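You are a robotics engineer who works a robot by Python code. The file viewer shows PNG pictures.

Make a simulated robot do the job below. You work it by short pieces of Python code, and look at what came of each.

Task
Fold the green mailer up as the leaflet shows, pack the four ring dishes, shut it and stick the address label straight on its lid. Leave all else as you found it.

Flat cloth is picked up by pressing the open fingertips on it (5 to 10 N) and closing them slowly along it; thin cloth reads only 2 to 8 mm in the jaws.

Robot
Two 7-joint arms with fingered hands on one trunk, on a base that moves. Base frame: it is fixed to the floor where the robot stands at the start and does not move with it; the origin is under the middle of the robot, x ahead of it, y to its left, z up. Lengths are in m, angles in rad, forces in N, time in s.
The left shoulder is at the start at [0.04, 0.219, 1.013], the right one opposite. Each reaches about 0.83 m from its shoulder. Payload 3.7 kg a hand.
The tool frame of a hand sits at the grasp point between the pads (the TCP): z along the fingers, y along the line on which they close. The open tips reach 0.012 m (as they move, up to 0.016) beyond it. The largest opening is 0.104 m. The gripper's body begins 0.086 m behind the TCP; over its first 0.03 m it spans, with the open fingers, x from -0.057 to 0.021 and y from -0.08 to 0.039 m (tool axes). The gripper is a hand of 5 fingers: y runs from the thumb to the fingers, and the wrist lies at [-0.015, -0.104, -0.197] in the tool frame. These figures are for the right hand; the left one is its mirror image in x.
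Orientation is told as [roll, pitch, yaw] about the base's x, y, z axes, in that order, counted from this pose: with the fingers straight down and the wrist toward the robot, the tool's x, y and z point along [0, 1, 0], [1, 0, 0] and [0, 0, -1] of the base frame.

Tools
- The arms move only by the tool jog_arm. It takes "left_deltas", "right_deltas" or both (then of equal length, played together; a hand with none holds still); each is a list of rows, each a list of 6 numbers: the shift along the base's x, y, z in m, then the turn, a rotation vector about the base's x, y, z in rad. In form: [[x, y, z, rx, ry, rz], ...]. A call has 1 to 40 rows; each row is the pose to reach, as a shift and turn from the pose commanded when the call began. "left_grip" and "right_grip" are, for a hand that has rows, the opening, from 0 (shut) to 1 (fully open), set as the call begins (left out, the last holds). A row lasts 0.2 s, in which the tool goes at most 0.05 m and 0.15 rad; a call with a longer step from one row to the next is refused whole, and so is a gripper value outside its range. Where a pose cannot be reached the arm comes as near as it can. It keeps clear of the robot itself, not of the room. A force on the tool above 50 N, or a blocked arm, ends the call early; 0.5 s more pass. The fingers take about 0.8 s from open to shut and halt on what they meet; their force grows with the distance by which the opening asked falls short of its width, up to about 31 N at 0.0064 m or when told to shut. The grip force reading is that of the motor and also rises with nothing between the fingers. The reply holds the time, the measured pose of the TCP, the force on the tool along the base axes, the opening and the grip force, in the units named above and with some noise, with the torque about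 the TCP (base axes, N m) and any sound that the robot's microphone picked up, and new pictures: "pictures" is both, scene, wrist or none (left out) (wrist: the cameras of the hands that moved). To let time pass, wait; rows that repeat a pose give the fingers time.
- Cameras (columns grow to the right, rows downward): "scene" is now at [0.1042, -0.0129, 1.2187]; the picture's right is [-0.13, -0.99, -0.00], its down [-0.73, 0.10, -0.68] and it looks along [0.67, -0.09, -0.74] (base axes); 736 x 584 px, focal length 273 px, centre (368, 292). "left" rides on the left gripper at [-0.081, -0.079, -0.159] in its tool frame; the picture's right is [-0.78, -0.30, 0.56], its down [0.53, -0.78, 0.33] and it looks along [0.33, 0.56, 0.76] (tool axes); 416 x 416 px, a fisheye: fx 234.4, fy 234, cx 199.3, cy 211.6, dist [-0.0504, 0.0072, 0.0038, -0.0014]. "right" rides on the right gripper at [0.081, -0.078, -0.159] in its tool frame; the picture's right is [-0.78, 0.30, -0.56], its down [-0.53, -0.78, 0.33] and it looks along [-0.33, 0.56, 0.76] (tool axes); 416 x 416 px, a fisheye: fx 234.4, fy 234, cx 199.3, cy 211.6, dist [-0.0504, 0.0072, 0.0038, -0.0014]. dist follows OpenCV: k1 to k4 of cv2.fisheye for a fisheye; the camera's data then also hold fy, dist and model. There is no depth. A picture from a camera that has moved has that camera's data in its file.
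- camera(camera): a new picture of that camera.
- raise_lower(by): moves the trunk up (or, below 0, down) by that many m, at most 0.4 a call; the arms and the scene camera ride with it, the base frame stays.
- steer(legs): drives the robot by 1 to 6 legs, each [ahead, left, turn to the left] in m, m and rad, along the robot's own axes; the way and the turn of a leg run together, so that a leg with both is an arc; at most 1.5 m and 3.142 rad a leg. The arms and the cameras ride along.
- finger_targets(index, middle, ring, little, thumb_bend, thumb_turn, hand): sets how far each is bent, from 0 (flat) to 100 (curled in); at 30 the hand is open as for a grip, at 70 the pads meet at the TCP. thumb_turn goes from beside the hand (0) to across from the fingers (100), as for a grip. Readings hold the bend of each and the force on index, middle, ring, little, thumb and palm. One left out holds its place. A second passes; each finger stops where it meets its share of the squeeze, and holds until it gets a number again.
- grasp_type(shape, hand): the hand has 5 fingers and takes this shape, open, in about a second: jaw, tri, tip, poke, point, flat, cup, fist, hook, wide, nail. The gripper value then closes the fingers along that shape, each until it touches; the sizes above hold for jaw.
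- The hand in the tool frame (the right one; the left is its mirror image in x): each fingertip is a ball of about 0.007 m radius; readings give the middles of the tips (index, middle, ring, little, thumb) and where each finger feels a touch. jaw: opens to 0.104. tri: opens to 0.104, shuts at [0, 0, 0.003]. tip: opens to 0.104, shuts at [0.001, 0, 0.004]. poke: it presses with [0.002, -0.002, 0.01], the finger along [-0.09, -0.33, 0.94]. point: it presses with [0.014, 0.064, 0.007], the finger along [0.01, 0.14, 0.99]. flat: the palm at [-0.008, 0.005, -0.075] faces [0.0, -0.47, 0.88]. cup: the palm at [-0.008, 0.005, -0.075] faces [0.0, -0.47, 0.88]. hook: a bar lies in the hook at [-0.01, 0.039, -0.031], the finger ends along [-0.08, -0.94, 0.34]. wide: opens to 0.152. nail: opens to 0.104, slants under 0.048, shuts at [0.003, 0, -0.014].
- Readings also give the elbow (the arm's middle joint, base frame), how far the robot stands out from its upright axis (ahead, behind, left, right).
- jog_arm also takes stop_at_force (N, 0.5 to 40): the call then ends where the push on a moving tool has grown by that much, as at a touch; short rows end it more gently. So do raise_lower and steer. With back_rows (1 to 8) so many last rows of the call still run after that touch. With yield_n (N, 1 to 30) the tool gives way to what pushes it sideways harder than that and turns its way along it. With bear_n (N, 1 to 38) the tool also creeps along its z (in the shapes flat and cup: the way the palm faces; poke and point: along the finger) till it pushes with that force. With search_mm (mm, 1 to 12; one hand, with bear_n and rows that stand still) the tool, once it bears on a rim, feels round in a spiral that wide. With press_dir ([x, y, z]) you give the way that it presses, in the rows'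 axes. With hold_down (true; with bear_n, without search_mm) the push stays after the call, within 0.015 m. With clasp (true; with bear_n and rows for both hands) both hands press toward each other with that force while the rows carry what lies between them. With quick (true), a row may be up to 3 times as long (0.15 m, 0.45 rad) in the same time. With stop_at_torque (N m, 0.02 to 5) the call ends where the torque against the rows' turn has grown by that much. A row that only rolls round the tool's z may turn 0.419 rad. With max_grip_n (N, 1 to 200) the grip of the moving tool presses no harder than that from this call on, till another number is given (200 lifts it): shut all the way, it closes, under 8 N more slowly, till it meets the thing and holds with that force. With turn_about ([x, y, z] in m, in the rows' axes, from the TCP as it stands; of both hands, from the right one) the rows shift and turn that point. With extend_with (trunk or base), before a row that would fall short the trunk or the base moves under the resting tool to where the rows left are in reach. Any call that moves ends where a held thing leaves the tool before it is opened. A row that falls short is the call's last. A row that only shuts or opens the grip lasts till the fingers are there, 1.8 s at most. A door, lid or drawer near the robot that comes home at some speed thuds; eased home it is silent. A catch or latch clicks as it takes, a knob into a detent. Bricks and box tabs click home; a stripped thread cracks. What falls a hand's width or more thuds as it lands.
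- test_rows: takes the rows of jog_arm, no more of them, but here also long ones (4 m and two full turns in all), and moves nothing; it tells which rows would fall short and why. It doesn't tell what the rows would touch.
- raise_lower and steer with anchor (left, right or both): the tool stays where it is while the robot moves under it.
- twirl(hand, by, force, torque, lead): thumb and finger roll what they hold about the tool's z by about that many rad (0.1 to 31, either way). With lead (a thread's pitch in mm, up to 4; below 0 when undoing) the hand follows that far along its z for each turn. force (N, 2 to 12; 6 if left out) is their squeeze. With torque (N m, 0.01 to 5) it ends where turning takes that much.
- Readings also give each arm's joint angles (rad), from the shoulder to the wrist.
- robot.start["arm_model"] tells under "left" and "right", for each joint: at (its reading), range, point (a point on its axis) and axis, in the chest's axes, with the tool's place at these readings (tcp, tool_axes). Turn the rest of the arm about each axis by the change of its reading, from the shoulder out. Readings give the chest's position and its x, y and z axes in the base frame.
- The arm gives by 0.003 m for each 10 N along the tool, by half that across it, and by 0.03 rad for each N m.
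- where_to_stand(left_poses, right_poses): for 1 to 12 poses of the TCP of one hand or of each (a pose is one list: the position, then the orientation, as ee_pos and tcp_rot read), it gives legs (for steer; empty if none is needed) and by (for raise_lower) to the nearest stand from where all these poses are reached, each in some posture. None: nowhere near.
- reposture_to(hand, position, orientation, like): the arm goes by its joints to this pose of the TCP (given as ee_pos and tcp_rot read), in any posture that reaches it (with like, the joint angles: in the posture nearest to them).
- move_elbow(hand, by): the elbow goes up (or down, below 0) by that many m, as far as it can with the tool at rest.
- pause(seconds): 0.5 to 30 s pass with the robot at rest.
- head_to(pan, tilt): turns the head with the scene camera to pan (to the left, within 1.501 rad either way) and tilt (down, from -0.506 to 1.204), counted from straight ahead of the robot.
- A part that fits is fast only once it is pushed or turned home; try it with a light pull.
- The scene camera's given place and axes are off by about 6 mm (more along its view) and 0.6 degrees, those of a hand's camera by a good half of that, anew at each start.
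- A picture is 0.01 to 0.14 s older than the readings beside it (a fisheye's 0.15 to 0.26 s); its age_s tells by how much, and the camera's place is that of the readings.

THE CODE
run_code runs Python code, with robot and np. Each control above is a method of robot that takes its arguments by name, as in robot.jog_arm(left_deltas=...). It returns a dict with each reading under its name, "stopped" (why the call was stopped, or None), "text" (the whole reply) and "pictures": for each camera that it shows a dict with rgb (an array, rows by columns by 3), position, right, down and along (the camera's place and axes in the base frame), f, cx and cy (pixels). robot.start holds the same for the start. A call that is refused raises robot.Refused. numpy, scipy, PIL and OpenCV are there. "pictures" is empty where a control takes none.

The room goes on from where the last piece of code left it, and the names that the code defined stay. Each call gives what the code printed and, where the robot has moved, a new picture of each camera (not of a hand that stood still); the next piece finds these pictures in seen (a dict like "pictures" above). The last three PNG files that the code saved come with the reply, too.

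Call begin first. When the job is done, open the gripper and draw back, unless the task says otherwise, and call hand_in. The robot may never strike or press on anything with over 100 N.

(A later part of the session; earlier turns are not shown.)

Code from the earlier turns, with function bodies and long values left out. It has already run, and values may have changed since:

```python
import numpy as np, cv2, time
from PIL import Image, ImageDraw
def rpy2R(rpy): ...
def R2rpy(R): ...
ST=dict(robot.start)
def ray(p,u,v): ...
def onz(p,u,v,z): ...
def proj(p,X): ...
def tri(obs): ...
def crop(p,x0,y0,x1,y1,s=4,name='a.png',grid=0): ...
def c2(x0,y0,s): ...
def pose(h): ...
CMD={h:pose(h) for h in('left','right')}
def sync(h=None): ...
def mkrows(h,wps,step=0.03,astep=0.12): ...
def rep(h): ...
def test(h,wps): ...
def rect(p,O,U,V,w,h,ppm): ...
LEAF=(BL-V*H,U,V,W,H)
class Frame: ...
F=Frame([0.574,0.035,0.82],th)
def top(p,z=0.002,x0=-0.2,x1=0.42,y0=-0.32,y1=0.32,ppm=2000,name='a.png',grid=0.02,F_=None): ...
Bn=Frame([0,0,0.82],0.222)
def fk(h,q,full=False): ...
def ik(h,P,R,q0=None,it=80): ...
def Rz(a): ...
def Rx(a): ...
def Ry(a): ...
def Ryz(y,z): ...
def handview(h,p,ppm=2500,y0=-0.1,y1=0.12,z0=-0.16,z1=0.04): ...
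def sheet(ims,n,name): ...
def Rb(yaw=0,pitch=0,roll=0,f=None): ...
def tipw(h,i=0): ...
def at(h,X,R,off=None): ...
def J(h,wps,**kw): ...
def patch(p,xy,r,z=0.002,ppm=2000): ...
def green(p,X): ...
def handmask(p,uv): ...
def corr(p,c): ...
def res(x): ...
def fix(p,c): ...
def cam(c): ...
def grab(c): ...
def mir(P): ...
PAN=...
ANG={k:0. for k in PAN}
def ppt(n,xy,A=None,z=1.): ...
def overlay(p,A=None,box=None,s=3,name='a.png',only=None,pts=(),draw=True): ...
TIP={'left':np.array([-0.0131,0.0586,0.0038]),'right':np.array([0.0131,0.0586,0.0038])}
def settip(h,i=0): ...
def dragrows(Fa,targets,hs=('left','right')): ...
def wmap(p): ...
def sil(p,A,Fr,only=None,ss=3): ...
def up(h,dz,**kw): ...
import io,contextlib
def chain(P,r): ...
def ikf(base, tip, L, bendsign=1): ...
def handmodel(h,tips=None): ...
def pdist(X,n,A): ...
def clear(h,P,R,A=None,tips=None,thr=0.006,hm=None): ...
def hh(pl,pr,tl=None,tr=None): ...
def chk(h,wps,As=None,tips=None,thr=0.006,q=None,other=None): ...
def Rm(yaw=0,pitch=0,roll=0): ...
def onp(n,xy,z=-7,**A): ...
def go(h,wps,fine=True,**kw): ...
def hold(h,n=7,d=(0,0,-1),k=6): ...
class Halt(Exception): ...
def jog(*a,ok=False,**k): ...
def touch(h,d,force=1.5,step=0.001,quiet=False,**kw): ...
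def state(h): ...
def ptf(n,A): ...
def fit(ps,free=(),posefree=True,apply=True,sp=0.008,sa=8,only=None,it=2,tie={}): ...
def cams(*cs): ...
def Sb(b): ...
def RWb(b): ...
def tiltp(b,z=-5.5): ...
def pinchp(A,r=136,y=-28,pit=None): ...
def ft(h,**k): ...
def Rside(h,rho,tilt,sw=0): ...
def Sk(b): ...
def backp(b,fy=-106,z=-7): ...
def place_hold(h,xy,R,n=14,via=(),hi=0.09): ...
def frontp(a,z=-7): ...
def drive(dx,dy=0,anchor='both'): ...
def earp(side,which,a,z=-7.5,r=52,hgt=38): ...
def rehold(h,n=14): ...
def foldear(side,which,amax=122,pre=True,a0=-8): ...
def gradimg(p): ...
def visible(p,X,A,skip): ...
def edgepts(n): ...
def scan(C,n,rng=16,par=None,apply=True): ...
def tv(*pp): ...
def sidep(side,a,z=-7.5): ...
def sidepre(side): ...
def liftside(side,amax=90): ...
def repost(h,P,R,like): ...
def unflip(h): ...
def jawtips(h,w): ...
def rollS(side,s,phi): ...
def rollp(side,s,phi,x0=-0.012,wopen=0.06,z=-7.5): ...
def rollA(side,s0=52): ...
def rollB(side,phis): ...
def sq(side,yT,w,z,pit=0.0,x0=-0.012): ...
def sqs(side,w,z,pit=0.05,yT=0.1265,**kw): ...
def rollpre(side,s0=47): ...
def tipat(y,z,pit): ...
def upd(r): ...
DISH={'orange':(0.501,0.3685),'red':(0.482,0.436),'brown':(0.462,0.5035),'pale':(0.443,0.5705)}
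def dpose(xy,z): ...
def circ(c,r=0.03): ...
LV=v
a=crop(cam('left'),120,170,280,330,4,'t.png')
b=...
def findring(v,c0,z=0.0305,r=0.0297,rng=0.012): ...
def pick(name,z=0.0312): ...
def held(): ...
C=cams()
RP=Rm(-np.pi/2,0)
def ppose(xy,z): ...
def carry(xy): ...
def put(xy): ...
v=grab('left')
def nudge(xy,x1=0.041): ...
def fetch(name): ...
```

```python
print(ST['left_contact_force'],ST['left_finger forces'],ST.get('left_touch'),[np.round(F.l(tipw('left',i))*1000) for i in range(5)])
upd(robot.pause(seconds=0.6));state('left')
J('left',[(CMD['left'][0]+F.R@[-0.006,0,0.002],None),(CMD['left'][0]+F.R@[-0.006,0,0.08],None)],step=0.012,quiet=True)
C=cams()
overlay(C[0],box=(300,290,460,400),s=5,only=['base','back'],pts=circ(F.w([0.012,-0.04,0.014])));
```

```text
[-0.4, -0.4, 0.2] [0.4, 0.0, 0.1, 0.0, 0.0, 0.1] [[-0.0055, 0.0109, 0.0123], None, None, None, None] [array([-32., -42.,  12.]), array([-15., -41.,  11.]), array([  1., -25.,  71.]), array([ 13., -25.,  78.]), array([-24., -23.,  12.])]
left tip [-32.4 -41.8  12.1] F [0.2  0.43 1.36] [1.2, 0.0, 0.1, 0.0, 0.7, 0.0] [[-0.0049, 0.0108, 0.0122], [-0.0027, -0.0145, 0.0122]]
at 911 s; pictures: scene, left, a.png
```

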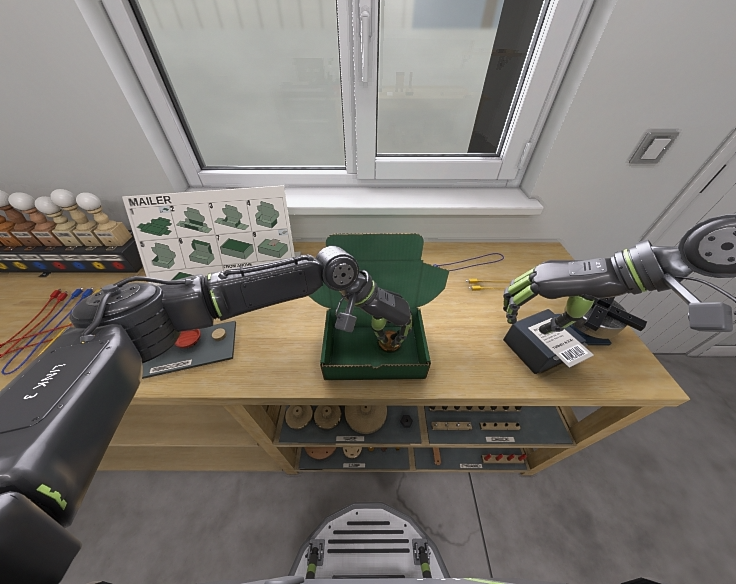

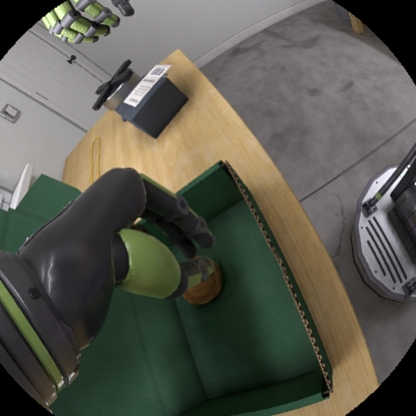

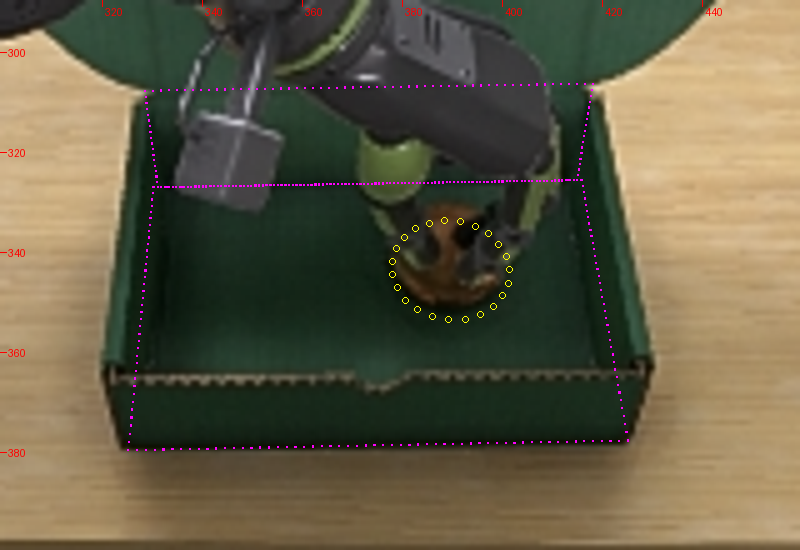

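```python
def nudge(xy,x1=0.041,z=0.0205):
    J('left',[(None,None)],g=0.04,hold=6,quiet=True)
    T=np.array(ST['left_fingertips'][1]);T[2]=0
    def pp(x,z): return (F.w([x,xy[1],z])-RP@T,RP)
    go('left',[pp(xy[0]-0.043,0.09),pp(xy[0]-0.043,0.03)],step=0.012);go('left',[pp(xy[0]-0.043,z)],step=0.004)
    J('left',[pp(x1-0.036,z)],step=0.003,quiet=True,stop_at_force=3,hold=2);print('mid tip',np.round(F.l(tipw('left',1))*1000,1))
    J('left',[pp(x1-0.045,z+0.002),pp(x1-0.055,0.11)],step=0.015,quiet=True)
nudge((0.020,-0.04))
go('left',[ppose((-0.015,0.04),0.13)],fine=False,g=0.78)
C=cams();a=overlay(C[1],box=(130,140,290,300),s=3,only=['base','back'],name=None,pts=circ(F.w([0.041,-0.04,0.014])))
b=fetch('red');sheet([a,b],2,'a.png')
```

```text
mid tip [  5.4 -38.3  15.4]
at 931 s; pictures: scene, left, a.png
```

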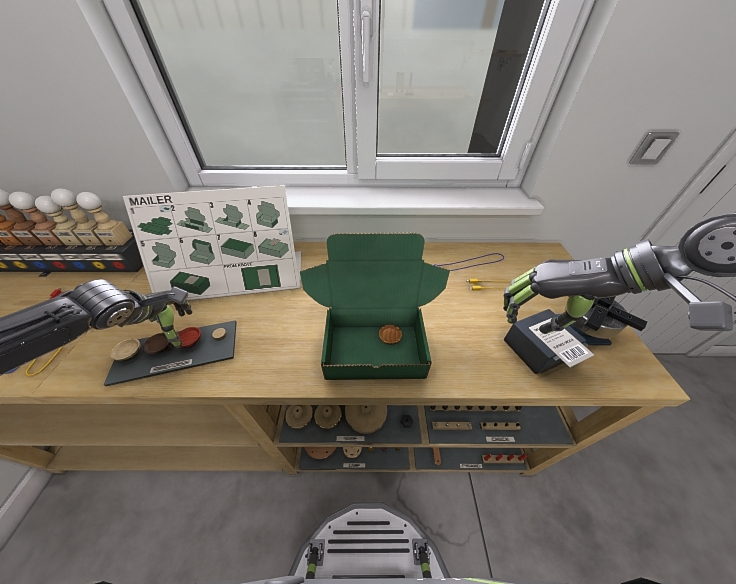

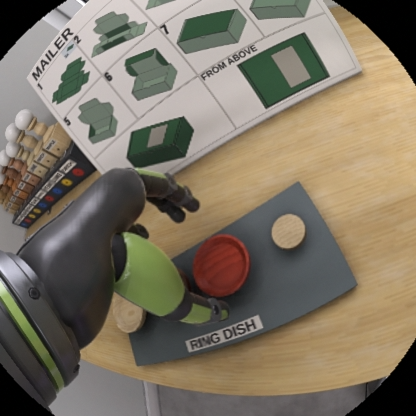

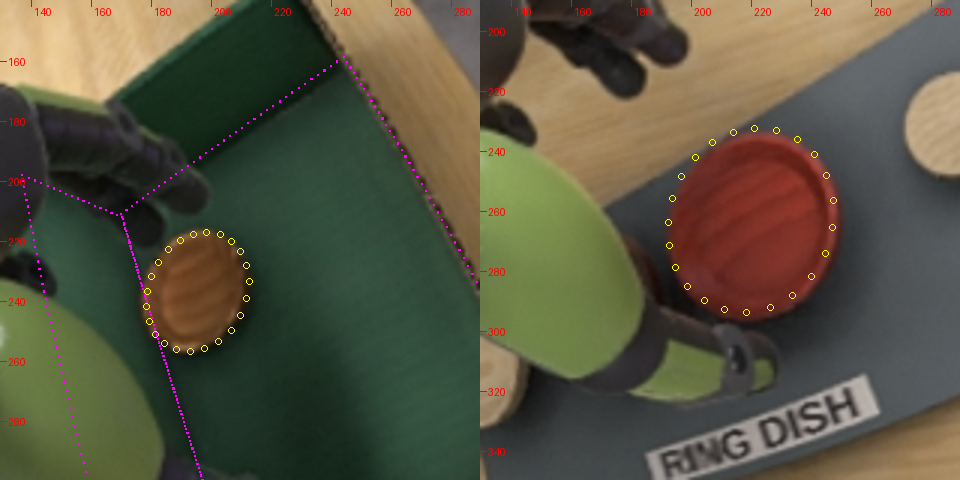

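```python
DISH['red']=(0.4812,0.4352)
def lift(name):
    held();J('left',[dpose(DISH[name],0.13)],step=0.012,quiet=True,hold=1);held()
pick('red');lift('red')
put((0.012,0.044))
up('left',0.07,step=0.015)
nudge((0.012,0.044))
go('left',[ppose((-0.015,0.08),0.13)],fine=False,g=0.78)
C=cams();a=overlay(C[1],box=(130,140,290,300),s=3,only=['base','back'],name=None,pts=circ(F.w([0.041,-0.04,0.014]))+circ(F.w([0.041,0.044,0.014])))
b=fetch('brown');sheet([a,b],2,'a.png')
```

```text
red tips z [np.float64(0.0258), np.float64(0.0262), np.float64(0.0271)] w 0.0545 [0.7, 0.7, 0.0, 0.1, 1.1, 0.0] [[-0.0078, 0.0279, 0.0036], [0.0085, 0.028, 0.0026], [0.0011, -0.0293, 0.0023]] [0.04, 0.06, -0.03]
lifted w 0.0545 [0.6, 0.7, 0.1, 0.0, 1.1, 0.1] [[-0.0078, 0.0286, 0.0028], [0.0081, 0.0285, 0.0034], [0.0012, -0.0291, 0.0021]] [-0.03, -0.34, -0.04]
down True TCP [10.1 45.1 15.9] [0.5, 1.4, 0.0, 0.0, 1.2, 0.0]
[0.0, 0.0, 0.0, 0.0, 0.0, 0.1] 0.0653
mid tip [ 3.9 43.6 14.9]
at 982 s; pictures: scene, left, a.png
```

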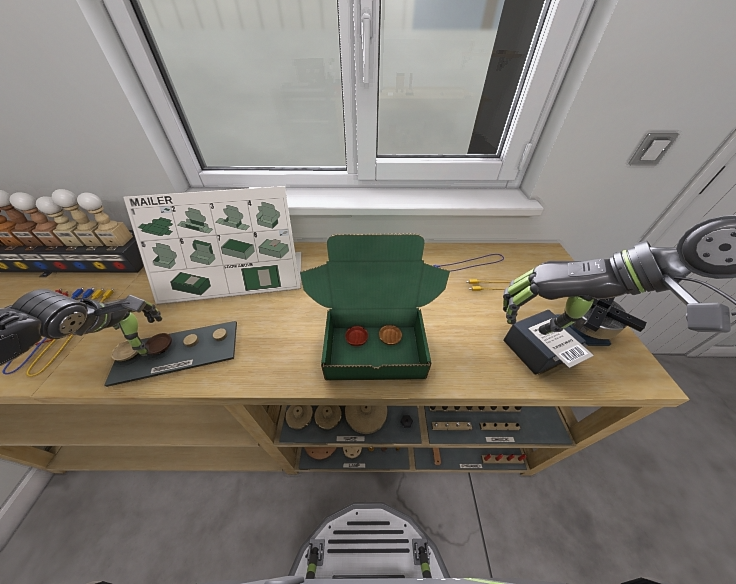

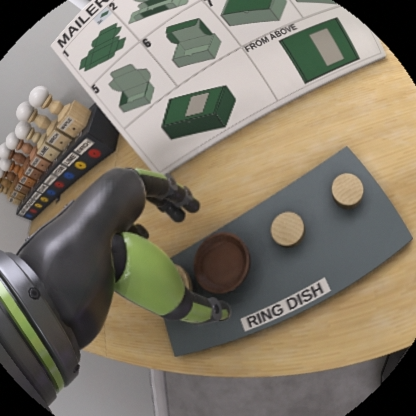

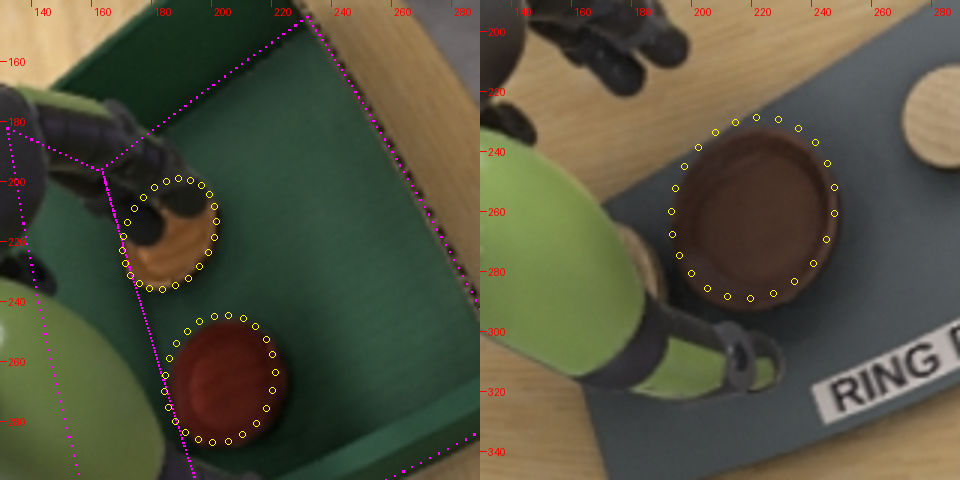

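```python
DISH['brown']=(0.4592,0.5022)
pick('brown',0.032);lift('brown')
put((-0.025,-0.04))
up('left',0.09,step=0.015)
go('left',[ppose((-0.015,0.06),0.13)],fine=False,g=0.78)
C=cams();a=overlay(C[1],box=(130,140,290,300),s=3,only=['base','back'],name=None,pts=circ(F.w([-0.025,-0.04,0.014]))+circ(F.w([0.037,0.044,0.014])))
b=fetch('pale');sheet([a,b],2,'a.png')
```

```text
brown tips z [np.float64(0.0275), np.float64(0.0273), np.float64(0.0281)] w 0.0556 [0.2, 0.3, 0.0, 0.0, 0.7, 0.0] [[0.0072, 0.0291, 0.0036], [0.0004, -0.0282, 0.0011]] [-0.04, -0.05, -0.05]
lifted w 0.0552 [0.0, 0.8, 0.0, 0.1, 0.9, 0.1] [[0.0067, 0.0283, 0.0034], [0.0016, -0.029, 0.0024]] [0.0, -0.14, -0.2]
down True TCP [-26.1 -38.9  16.3] [0.9, 0.7, 0.0, 0.0, 1.1, 0.0]
[0.0, 0.1, 0.0, 0.0, 0.0, 0.0] 0.0645
at 1026 s; pictures: scene, left, a.png
```

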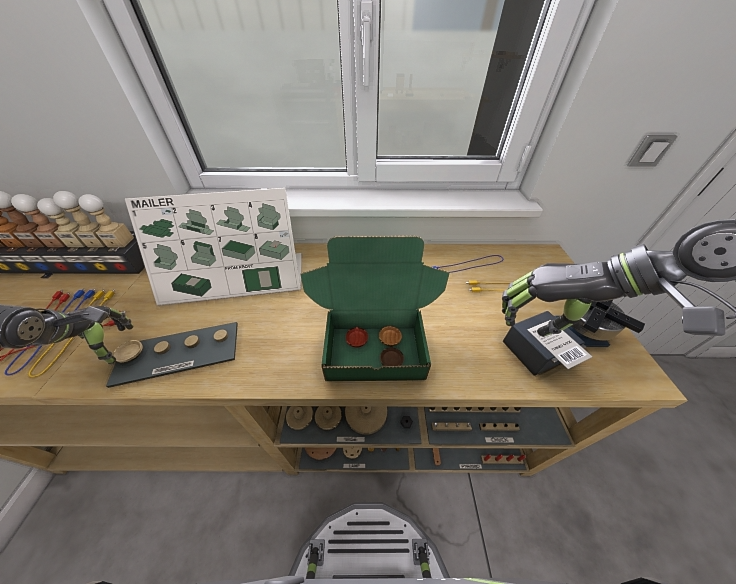

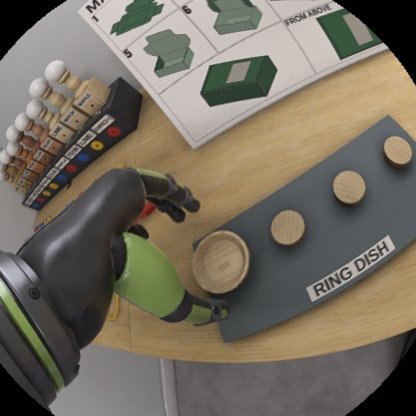

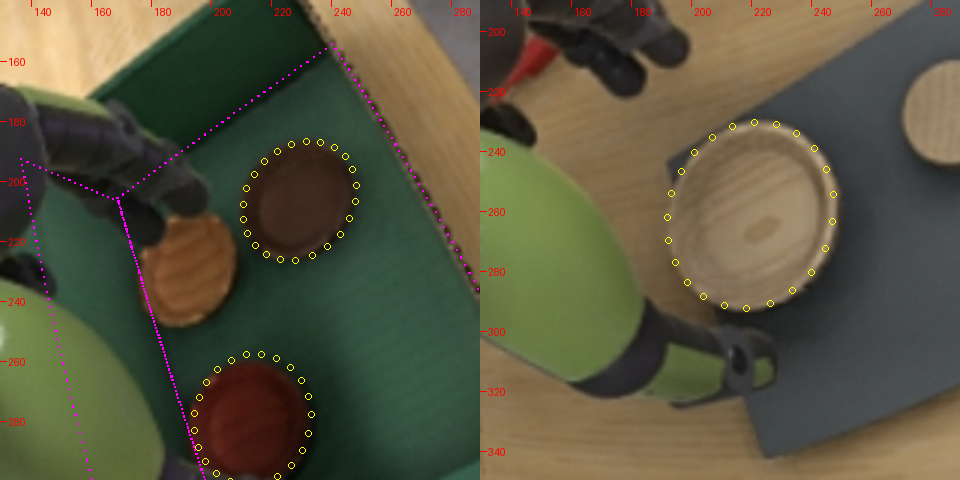

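```python
DISH['pale']=(0.4428,0.570)
def pick(name,z=0.0312):
    xy=DISH[name]
    go('left',[dpose(xy,0.045)],step=0.008)
    go('left',[dpose(xy,z)],step=0.004)
    J('left',[(None,None)],g=0.064/0.104,hold=3,quiet=True,max_grip_n=6)
    J('left',[(None,None)],g=0.0542/0.104,hold=5,quiet=True,max_grip_n=6)
    J('left',[(CMD['left'][0]+[0,0,0.012],None)],step=0.003,quiet=True,hold=4)
    print('lifted w',ST['left_gripper_width'],ST['left_finger forces'],[t for t in ST.get('left_touch',[]) if t],ST['left_mean force'])
pick('pale',0.0315);lift('pale')
put((-0.027,0.044))
up('left',0.09,step=0.015)
go('left',[ppose((-0.015,0.12),0.15)],fine=False,g=0.78)
C=cams();fit(C,free=['back','lid']);scan(C,'front')
top(C[1],z=0.013,x0=-0.1,x1=0.1,y0=-0.13,y1=0.13,ppm=3500,name='a.png');
```

```text
lifted w 0.0544 [0.7, 0.8, 0.0, 0.0, 1.5, 0.0] [[-0.0077, 0.0279, 0.0027], [0.0088, 0.0278, 0.0025], [0.001, -0.0291, 0.0016]] [0.19, -0.07, 0.02]
down True TCP [-28.   43.3  15. ] [0.5, 1.3, 0.0, 0.1, 1.4, 0.1]
[0.0, 0.1, 0.0, 0.0, 0.0, 0.0] 0.0655
fit: bench [ 0.4568 -0.0392] deg 1.0 {'back': 85.6, 'lid': 2.5}
scan front 85.0 [('scene', 84.0, 7.4), ('left', 84.0, 9.5), ('right', 90.0, 4.2)]
at 1059 s; pictures: scene, left, a.png
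```

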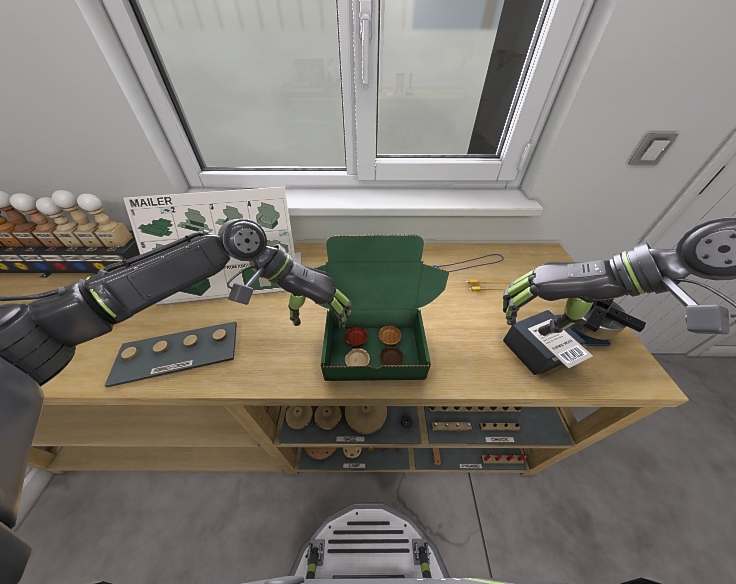

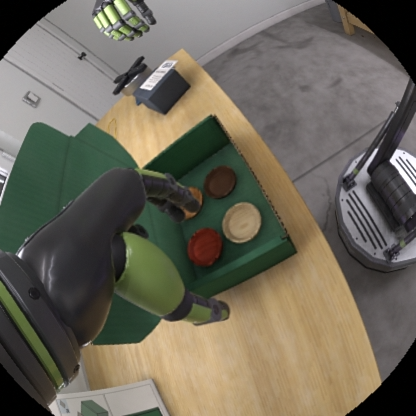

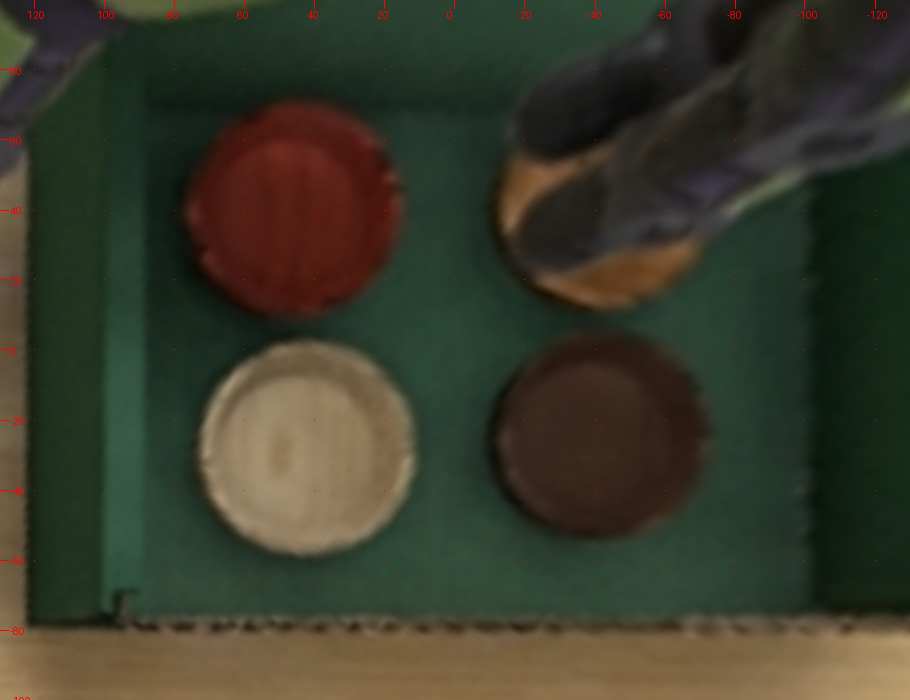

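```python
go('left',[(F.w([-0.01,0.26,0.2]),Rm(-1.3,-0.4))],fine=False)
upd(robot.grasp_type(shape='jaw',hand='left'));J('left',[(None,None)],g=0.3,hold=5,quiet=True)
upd(robot.grasp_type(shape='poke',hand='right'));upd(robot.pause(seconds=1));settip('right')
drive(0.04)
C=cams();fit(C,free=['back','lid','tuck'])
rho=ANG['back']+ANG['lid'];RLp=Rside('left',rho,8)
def lidpin(y): return (onp('lid',(268,y),z=1),RLp)
chk('left',[lidpin(220),lidpin(160),lidpin(106)],thr=0.008)
def tuckp(a,z=-7.5,lean=0):
    return at('right',onp('tuck',(301+np.interp(a,[0,100],[52,50]),72),z=z,tuck=a,lid=ANG['lid']+lean),Rm(0.35,np.interp(a,[0,100],[0.0,-0.25])))
aa=[-10,20,50,80,105]
chk('right',[tuckp(a) for a in aa],[{'tuck':max(a,0)} for a in aa],other=lidpin(106),thr=0.008);
test('left',[lidpin(220),lidpin(106)])
```

```text
drive None [ 0.0056 -0.024 ] 0.233
fit: bench [ 0.456  -0.0385] deg 1.0 {'back': 86.0, 'lid': 1.6, 'tuck': 1.7}
0 ok [ 0.7  1.  -0.9  1.5  2.8 -0.5 -0.2] {} 
1 ok [ 0.7  1.  -1.   1.6  2.8 -0.4 -0.2] {} 
2 ok [ 0.8  0.9 -1.1  1.6  2.7 -0.2 -0.1] {} 
0 ok [ 1.6  0.2 -1.4  1.4  1.1 -1.3  0.9] {} (0.068, 'index', 'index')
1 ok [ 1.6  0.2 -1.4  1.6  1.  -1.4  1. ] {'index/tuck': 0} (0.076, 'index', 'index')
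2 ok [ 1.5  0.3 -1.4  1.8  0.9 -1.4  1.1] {'index/tuck': 1} (0.067, 'thumb', 'index')
3 ok [ 1.5  0.3 -1.5  1.9  0.7 -1.4  1.2] {'index/tuck': 0} (0.051, 'thumb', 'index')
4 ok [ 1.5  0.3 -1.5  1.9  0.6 -1.4  1.3] {'index/tuck': 1} (0.036, 'thumb', 'index')
every row is in reach
left fingertips at the last pose, as now bent (base frame): [[0.538, 0.188, 1.016], [0.536, 0.19, 0.999], [0.535, 0.197, 0.983], [0.532, 0.21, 0.969], [0.491, 0.179, 1.012]]
at 1069 s; pictures: scene, right, left
```

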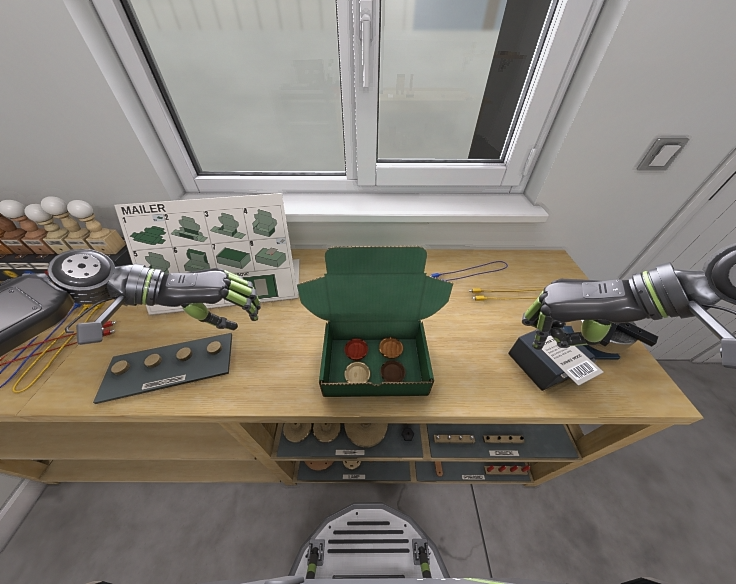

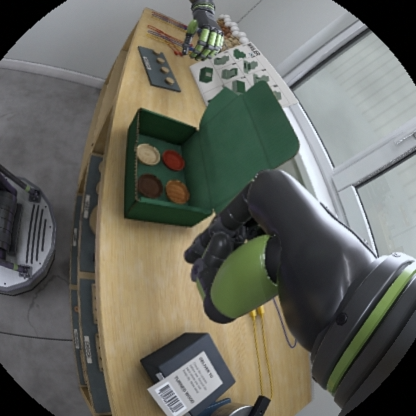

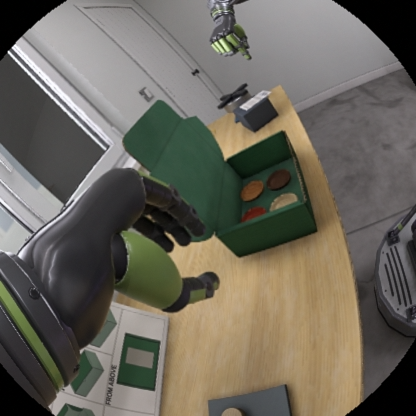

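```python
import inspect
print(ANG)
C=cams()
```

```text
{'base': 0.0, 'front': 85.0, 'back': np.float64(85.9752449476097), 'lid': np.float64(1.5500916297604905), 'tuck': np.float64(1.6577213027330089), 'efL': 91.0, 'ebL': 90.0, 'sideL': 90, 'stripL': 90.0, 'inL': 90.0, 'wingL': 0.0, 'efR': 86.0, 'ebR': 95.0, 'sideR': 90, 'stripR': 90.0, 'inR': 90.0, 'wingR': 0, 'tilt': 0}
at 1070 s; pictures: scene
```

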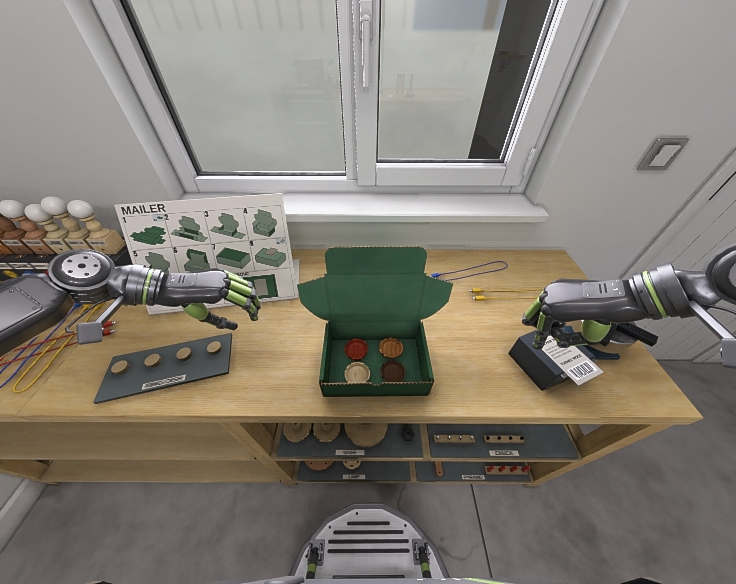

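```python
print(RLp@np.eye(3), F.R.T@RLp)
print({k:v[:3] for k,v in PAN.items() if k in('back','lid','tuck','wingL','wingR')})
```

```text
[[-0.0746  0.9704  0.2297]
 [ 0.125   0.2377 -0.9633]
 [-0.9893 -0.0432 -0.139 ]] [[-0.0428  0.9991 -0.006 ]
 [ 0.1392 -0.     -0.9903]
 [-0.9893 -0.0432 -0.139 ]]
{'back': ('base', (77, 0), (0, -1, 0)), 'lid': ('back', (151, 0), (0, -1, 0)), 'tuck': ('lid', (301, 0), (0, -1, 0)), 'wingL': ('lid', (0, 108), (1, 0, 0)), 'wingR': ('lid', (0, -108), (-1, 0, 0))}
at 1070 s; pictures: none, as the robot has not moved
```

```python
print(type(LV), LV.keys() if isinstance(LV,dict) else None)
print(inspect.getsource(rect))
print(LEAF)
Image.fromarray(LV['rgb']).resize((1248,1248),Image.BICUBIC).save('a.png')
```

```text
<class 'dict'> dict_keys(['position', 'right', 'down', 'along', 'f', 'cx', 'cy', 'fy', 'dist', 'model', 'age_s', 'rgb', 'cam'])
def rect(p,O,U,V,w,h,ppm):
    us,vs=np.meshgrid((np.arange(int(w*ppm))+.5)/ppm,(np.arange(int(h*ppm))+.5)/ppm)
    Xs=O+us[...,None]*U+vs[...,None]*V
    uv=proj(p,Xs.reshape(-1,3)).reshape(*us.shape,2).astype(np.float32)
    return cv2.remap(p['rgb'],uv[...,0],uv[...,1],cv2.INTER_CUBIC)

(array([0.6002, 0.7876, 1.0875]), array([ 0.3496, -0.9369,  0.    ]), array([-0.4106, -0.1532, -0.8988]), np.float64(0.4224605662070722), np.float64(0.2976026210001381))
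at 1070 s; pictures: a.png
```

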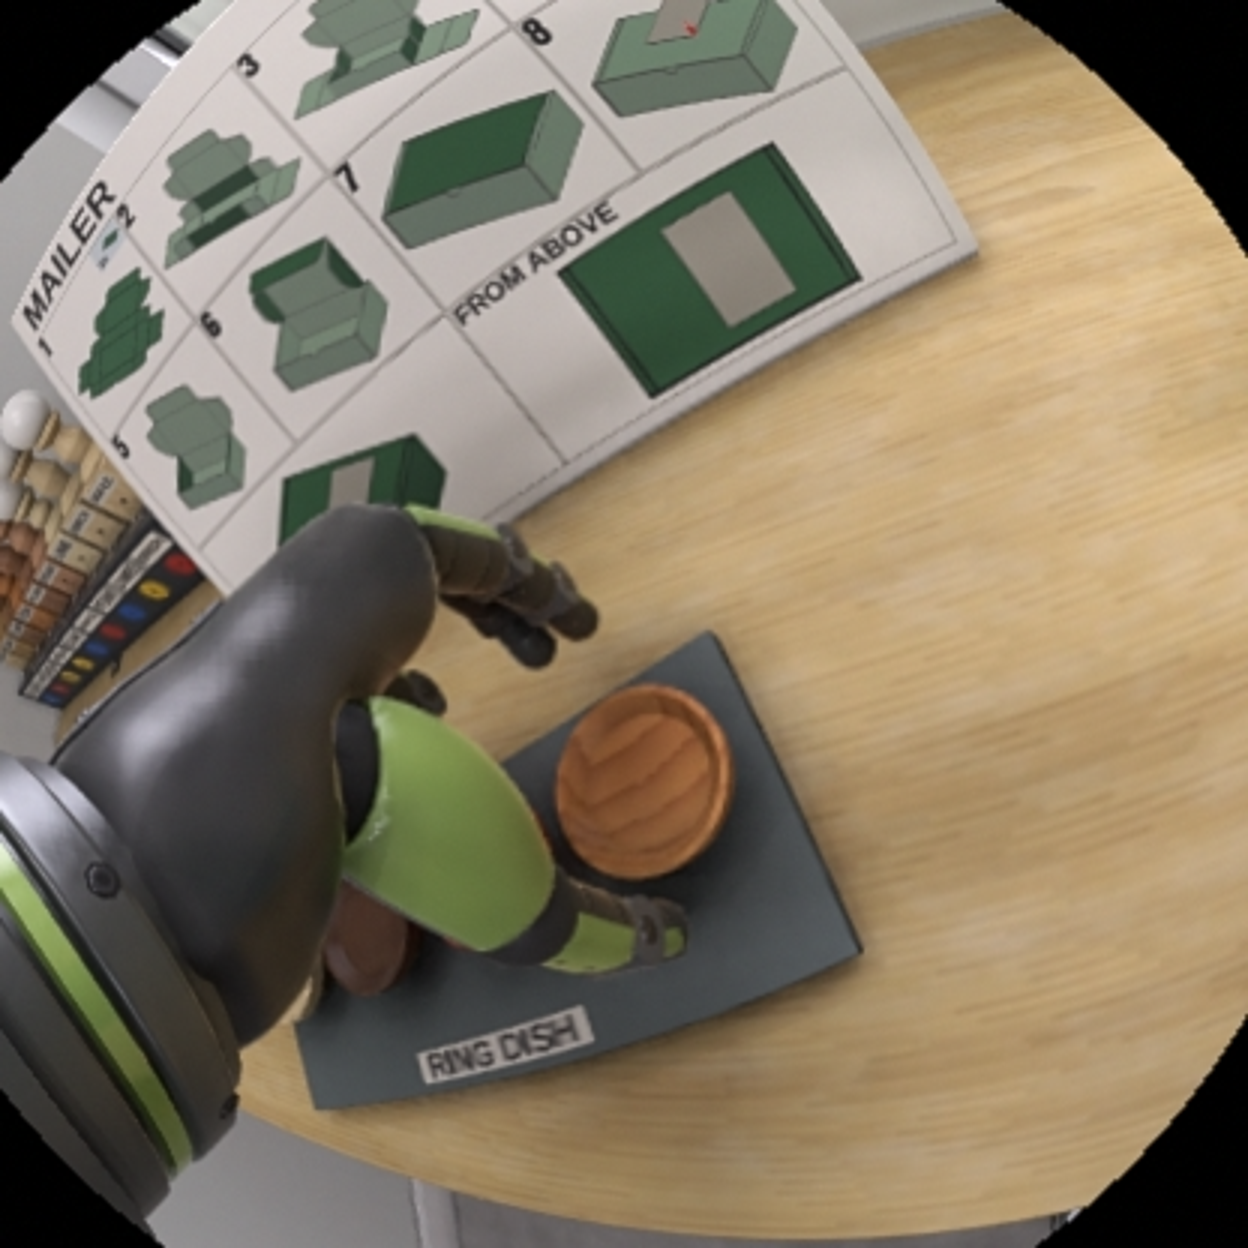

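```python
sync()
chk('left',[lidpin(220),lidpin(160),lidpin(106)])
go('left',[lidpin(220)],g=0.4,step=0.025)
go('left',[lidpin(170)],step=0.015)
C=cams()
fit(C,free=['back','lid'],apply=False)
overlay(C[1],s=2.5,name='a.png')
print(ST['left_joint angles'])
```

```text
0 ok [ 0.7  1.  -0.9  1.5  2.8 -0.5 -0.2] {} 
1 ok [ 0.7  1.  -1.   1.6  2.8 -0.4 -0.2] {} 
2 ok [ 0.8  0.9 -1.1  1.6  2.7 -0.2 -0.1] {} 
fit: bench [ 0.4563 -0.0382] deg 1.0 {'back': 86.0, 'lid': 1.5}
[0.548, 0.909, -0.745, 1.59, 2.398, -0.464, 0.089]
at 1078 s; pictures: scene, left, a.png
```

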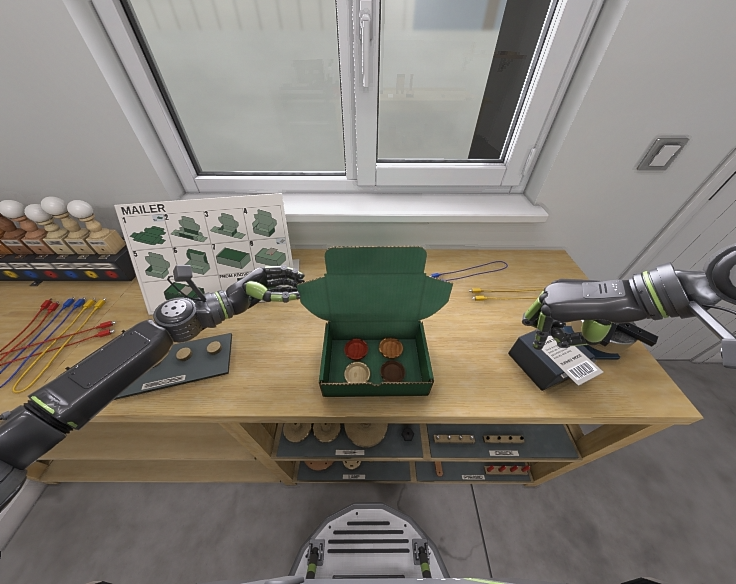

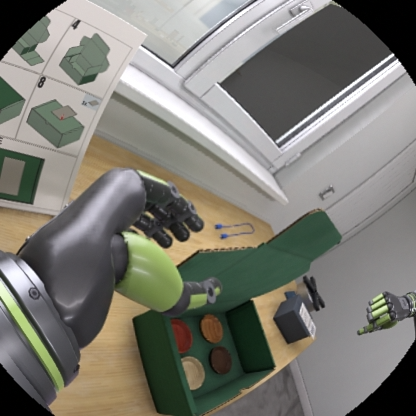

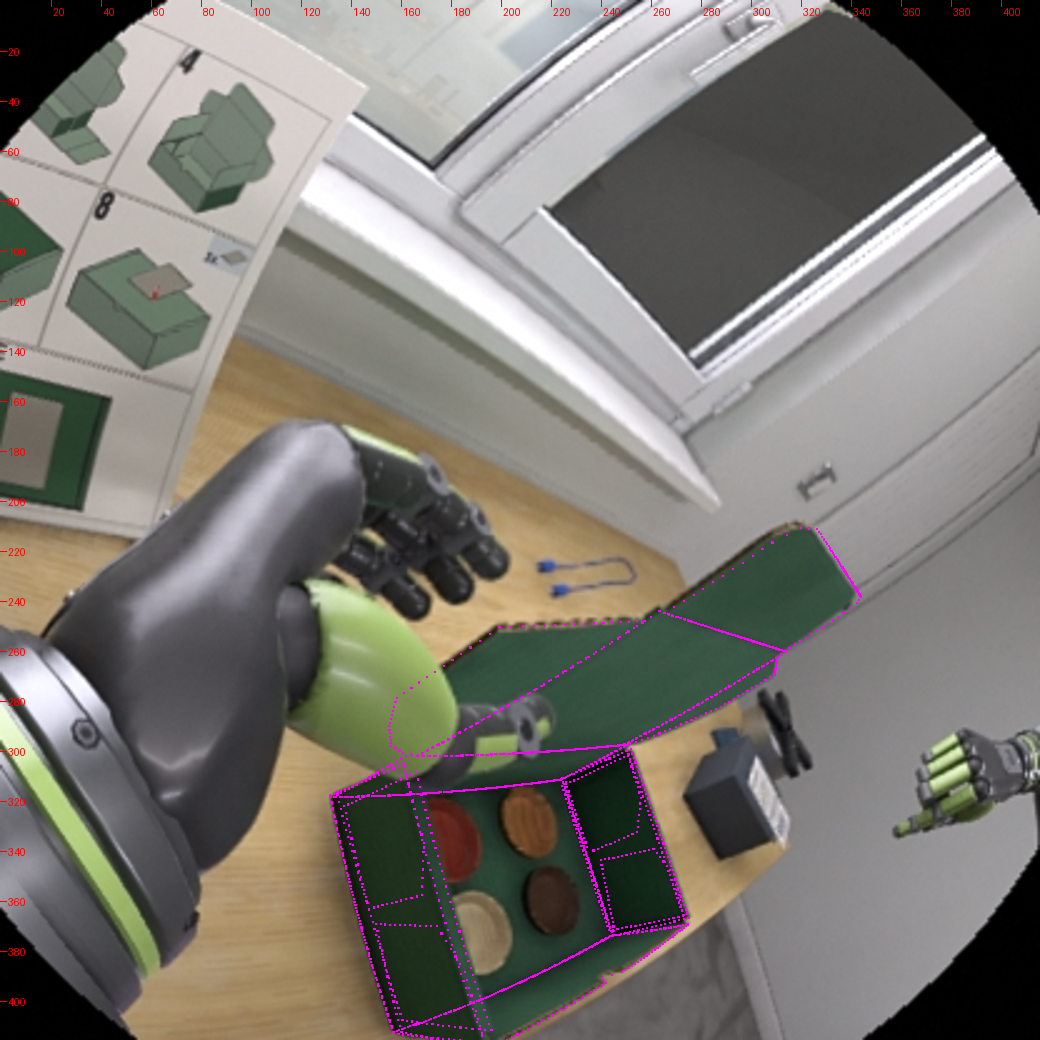

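```python
go('left',[lidpin(104)],step=0.008,stop_at_force=3)
J('left',[(None,None)],g=0.15,hold=3,quiet=True,max_grip_n=20)
J('left',[(None,None)],g=0.0,hold=8,quiet=True,max_grip_n=20)
state('left');print(ST['left_opening'] if 'left_opening' in ST else [k for k in ST if 'left' in k])
settip('right');print(TIP['right'])
P,R=tuckp(-10)
w=[(P+F.R@[-0.06,-0.12,0.06],R),(P+F.R@[-0.02,0,0.06],R),(P+F.R@[0.003,0,0.04],R),(P,R)]
chk('right',w,other=pose('left'))
test('right',w+[tuckp(a) for a in (20,50,80,105)])
C=cams('scene','left');fit(C,free=['back','lid'],apply=False)
```

```text
left tip [ 92.9 100.8 193.4] F [0.38 0.18 0.25] [12.0, 4.9, 2.5, 0.6, 18.2, 0.1] [[-0.0026, 0.0014, 0.0045], [0.0091, 0.0012, 0.0037], [0.0276, -0.0022, -0.0003], [0.0419, -0.0044, -0.011], [0.0005, -0.002, 0.0019]]
['left_ee_pos', 'left_tcp_rot', 'left_contact_force', 'left_torque', 'left_gripper_width', 'left_gripper_force', 'left_shape', 'left_bend', 'left_finger forces', 'left_fingertips', 'left_joint angles', 'left_elbow', 'trunk travel left (down, up)', "left joints allow a turn about the tool's z of", 'stopped in row 22 (left hand)', 'stopped in row 18 (left hand)', 'stopped in row 11 (left hand)', 'stopped in row 8 (left hand)', 'left_still pressing with', 'stopped in row 10 (left hand)', 'stopped in row 9 (left hand)', 'stopped in row 2 (left hand)', 'stopped in row 16 (left hand)', 'stopped in row 5 (left hand)', 'stopped in row 12 (left hand)', 'stopped in row 7 (left hand)', 'left_mean force', 'left_touch']
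[ 0.0021 -0.0014  0.0036]
0 ok [ 1.7  0.6 -1.3  1.8  1.2 -1.5  0.9] {} (0.195, 'index', 'index')
1 ok [ 1.7  0.2 -1.3  1.5  1.2 -1.4  0.9] {} (0.129, 'index', 'index')
2 ok [ 1.7  0.2 -1.4  1.4  1.1 -1.4  0.8] {} (0.11, 'index', 'index')
3 ok [ 1.6  0.2 -1.4  1.4  1.1 -1.3  0.9] {} (0.073, 'index', 'index')
every row is in reach
right fingertips at the last pose, as now bent (base frame): [[0.472, 0.141, 1.043], [0.466, 0.123, 1.09], [0.47, 0.107, 1.097], [0.475, 0.096, 1.103], [0.458, 0.136, 1.084]]
fit: bench [ 0.4485 -0.0417] deg 3.4 {'back': 83.9, 'lid': 0.1}
at 1087 s; pictures: scene, left
```

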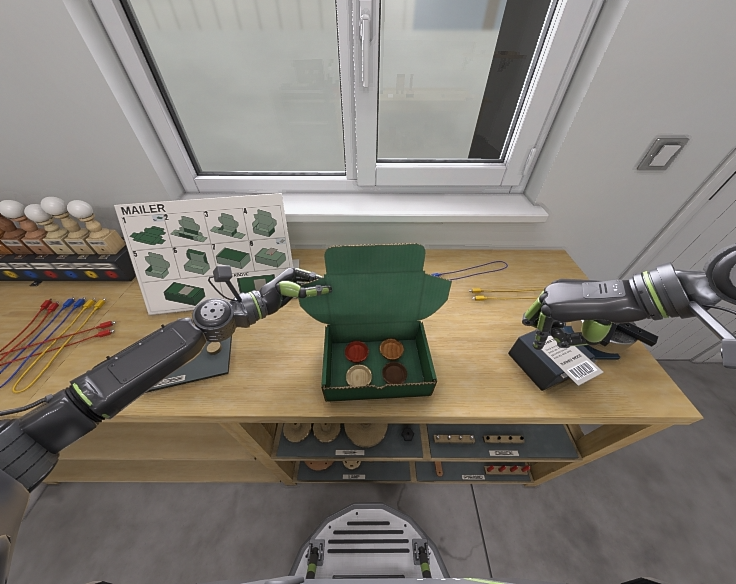

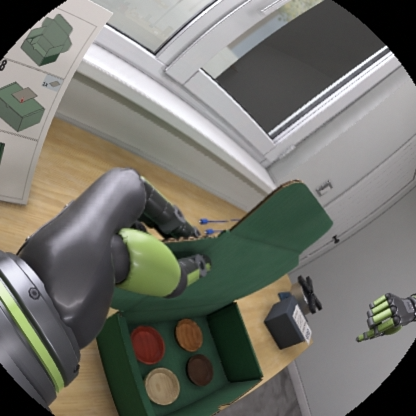

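```python
C=cams()
A0=dict(ANG)
fit(C,free=['back','lid','tuck','tilt'],it=3)
overlay(C[0],box=(270,220,480,420),s=5,name='a.png')
overlay(C[1],s=2.5,name='b.png')
overlay(C[2],s=2.5,name='c.png')
```

```text
fit: bench [ 0.4497 -0.0421] deg 3.4 {'back': 85.8, 'lid': -0.6, 'tuck': 0.2, 'tilt': 1.1}
at 1087 s; pictures: scene, a.png, b.png, c.png
```

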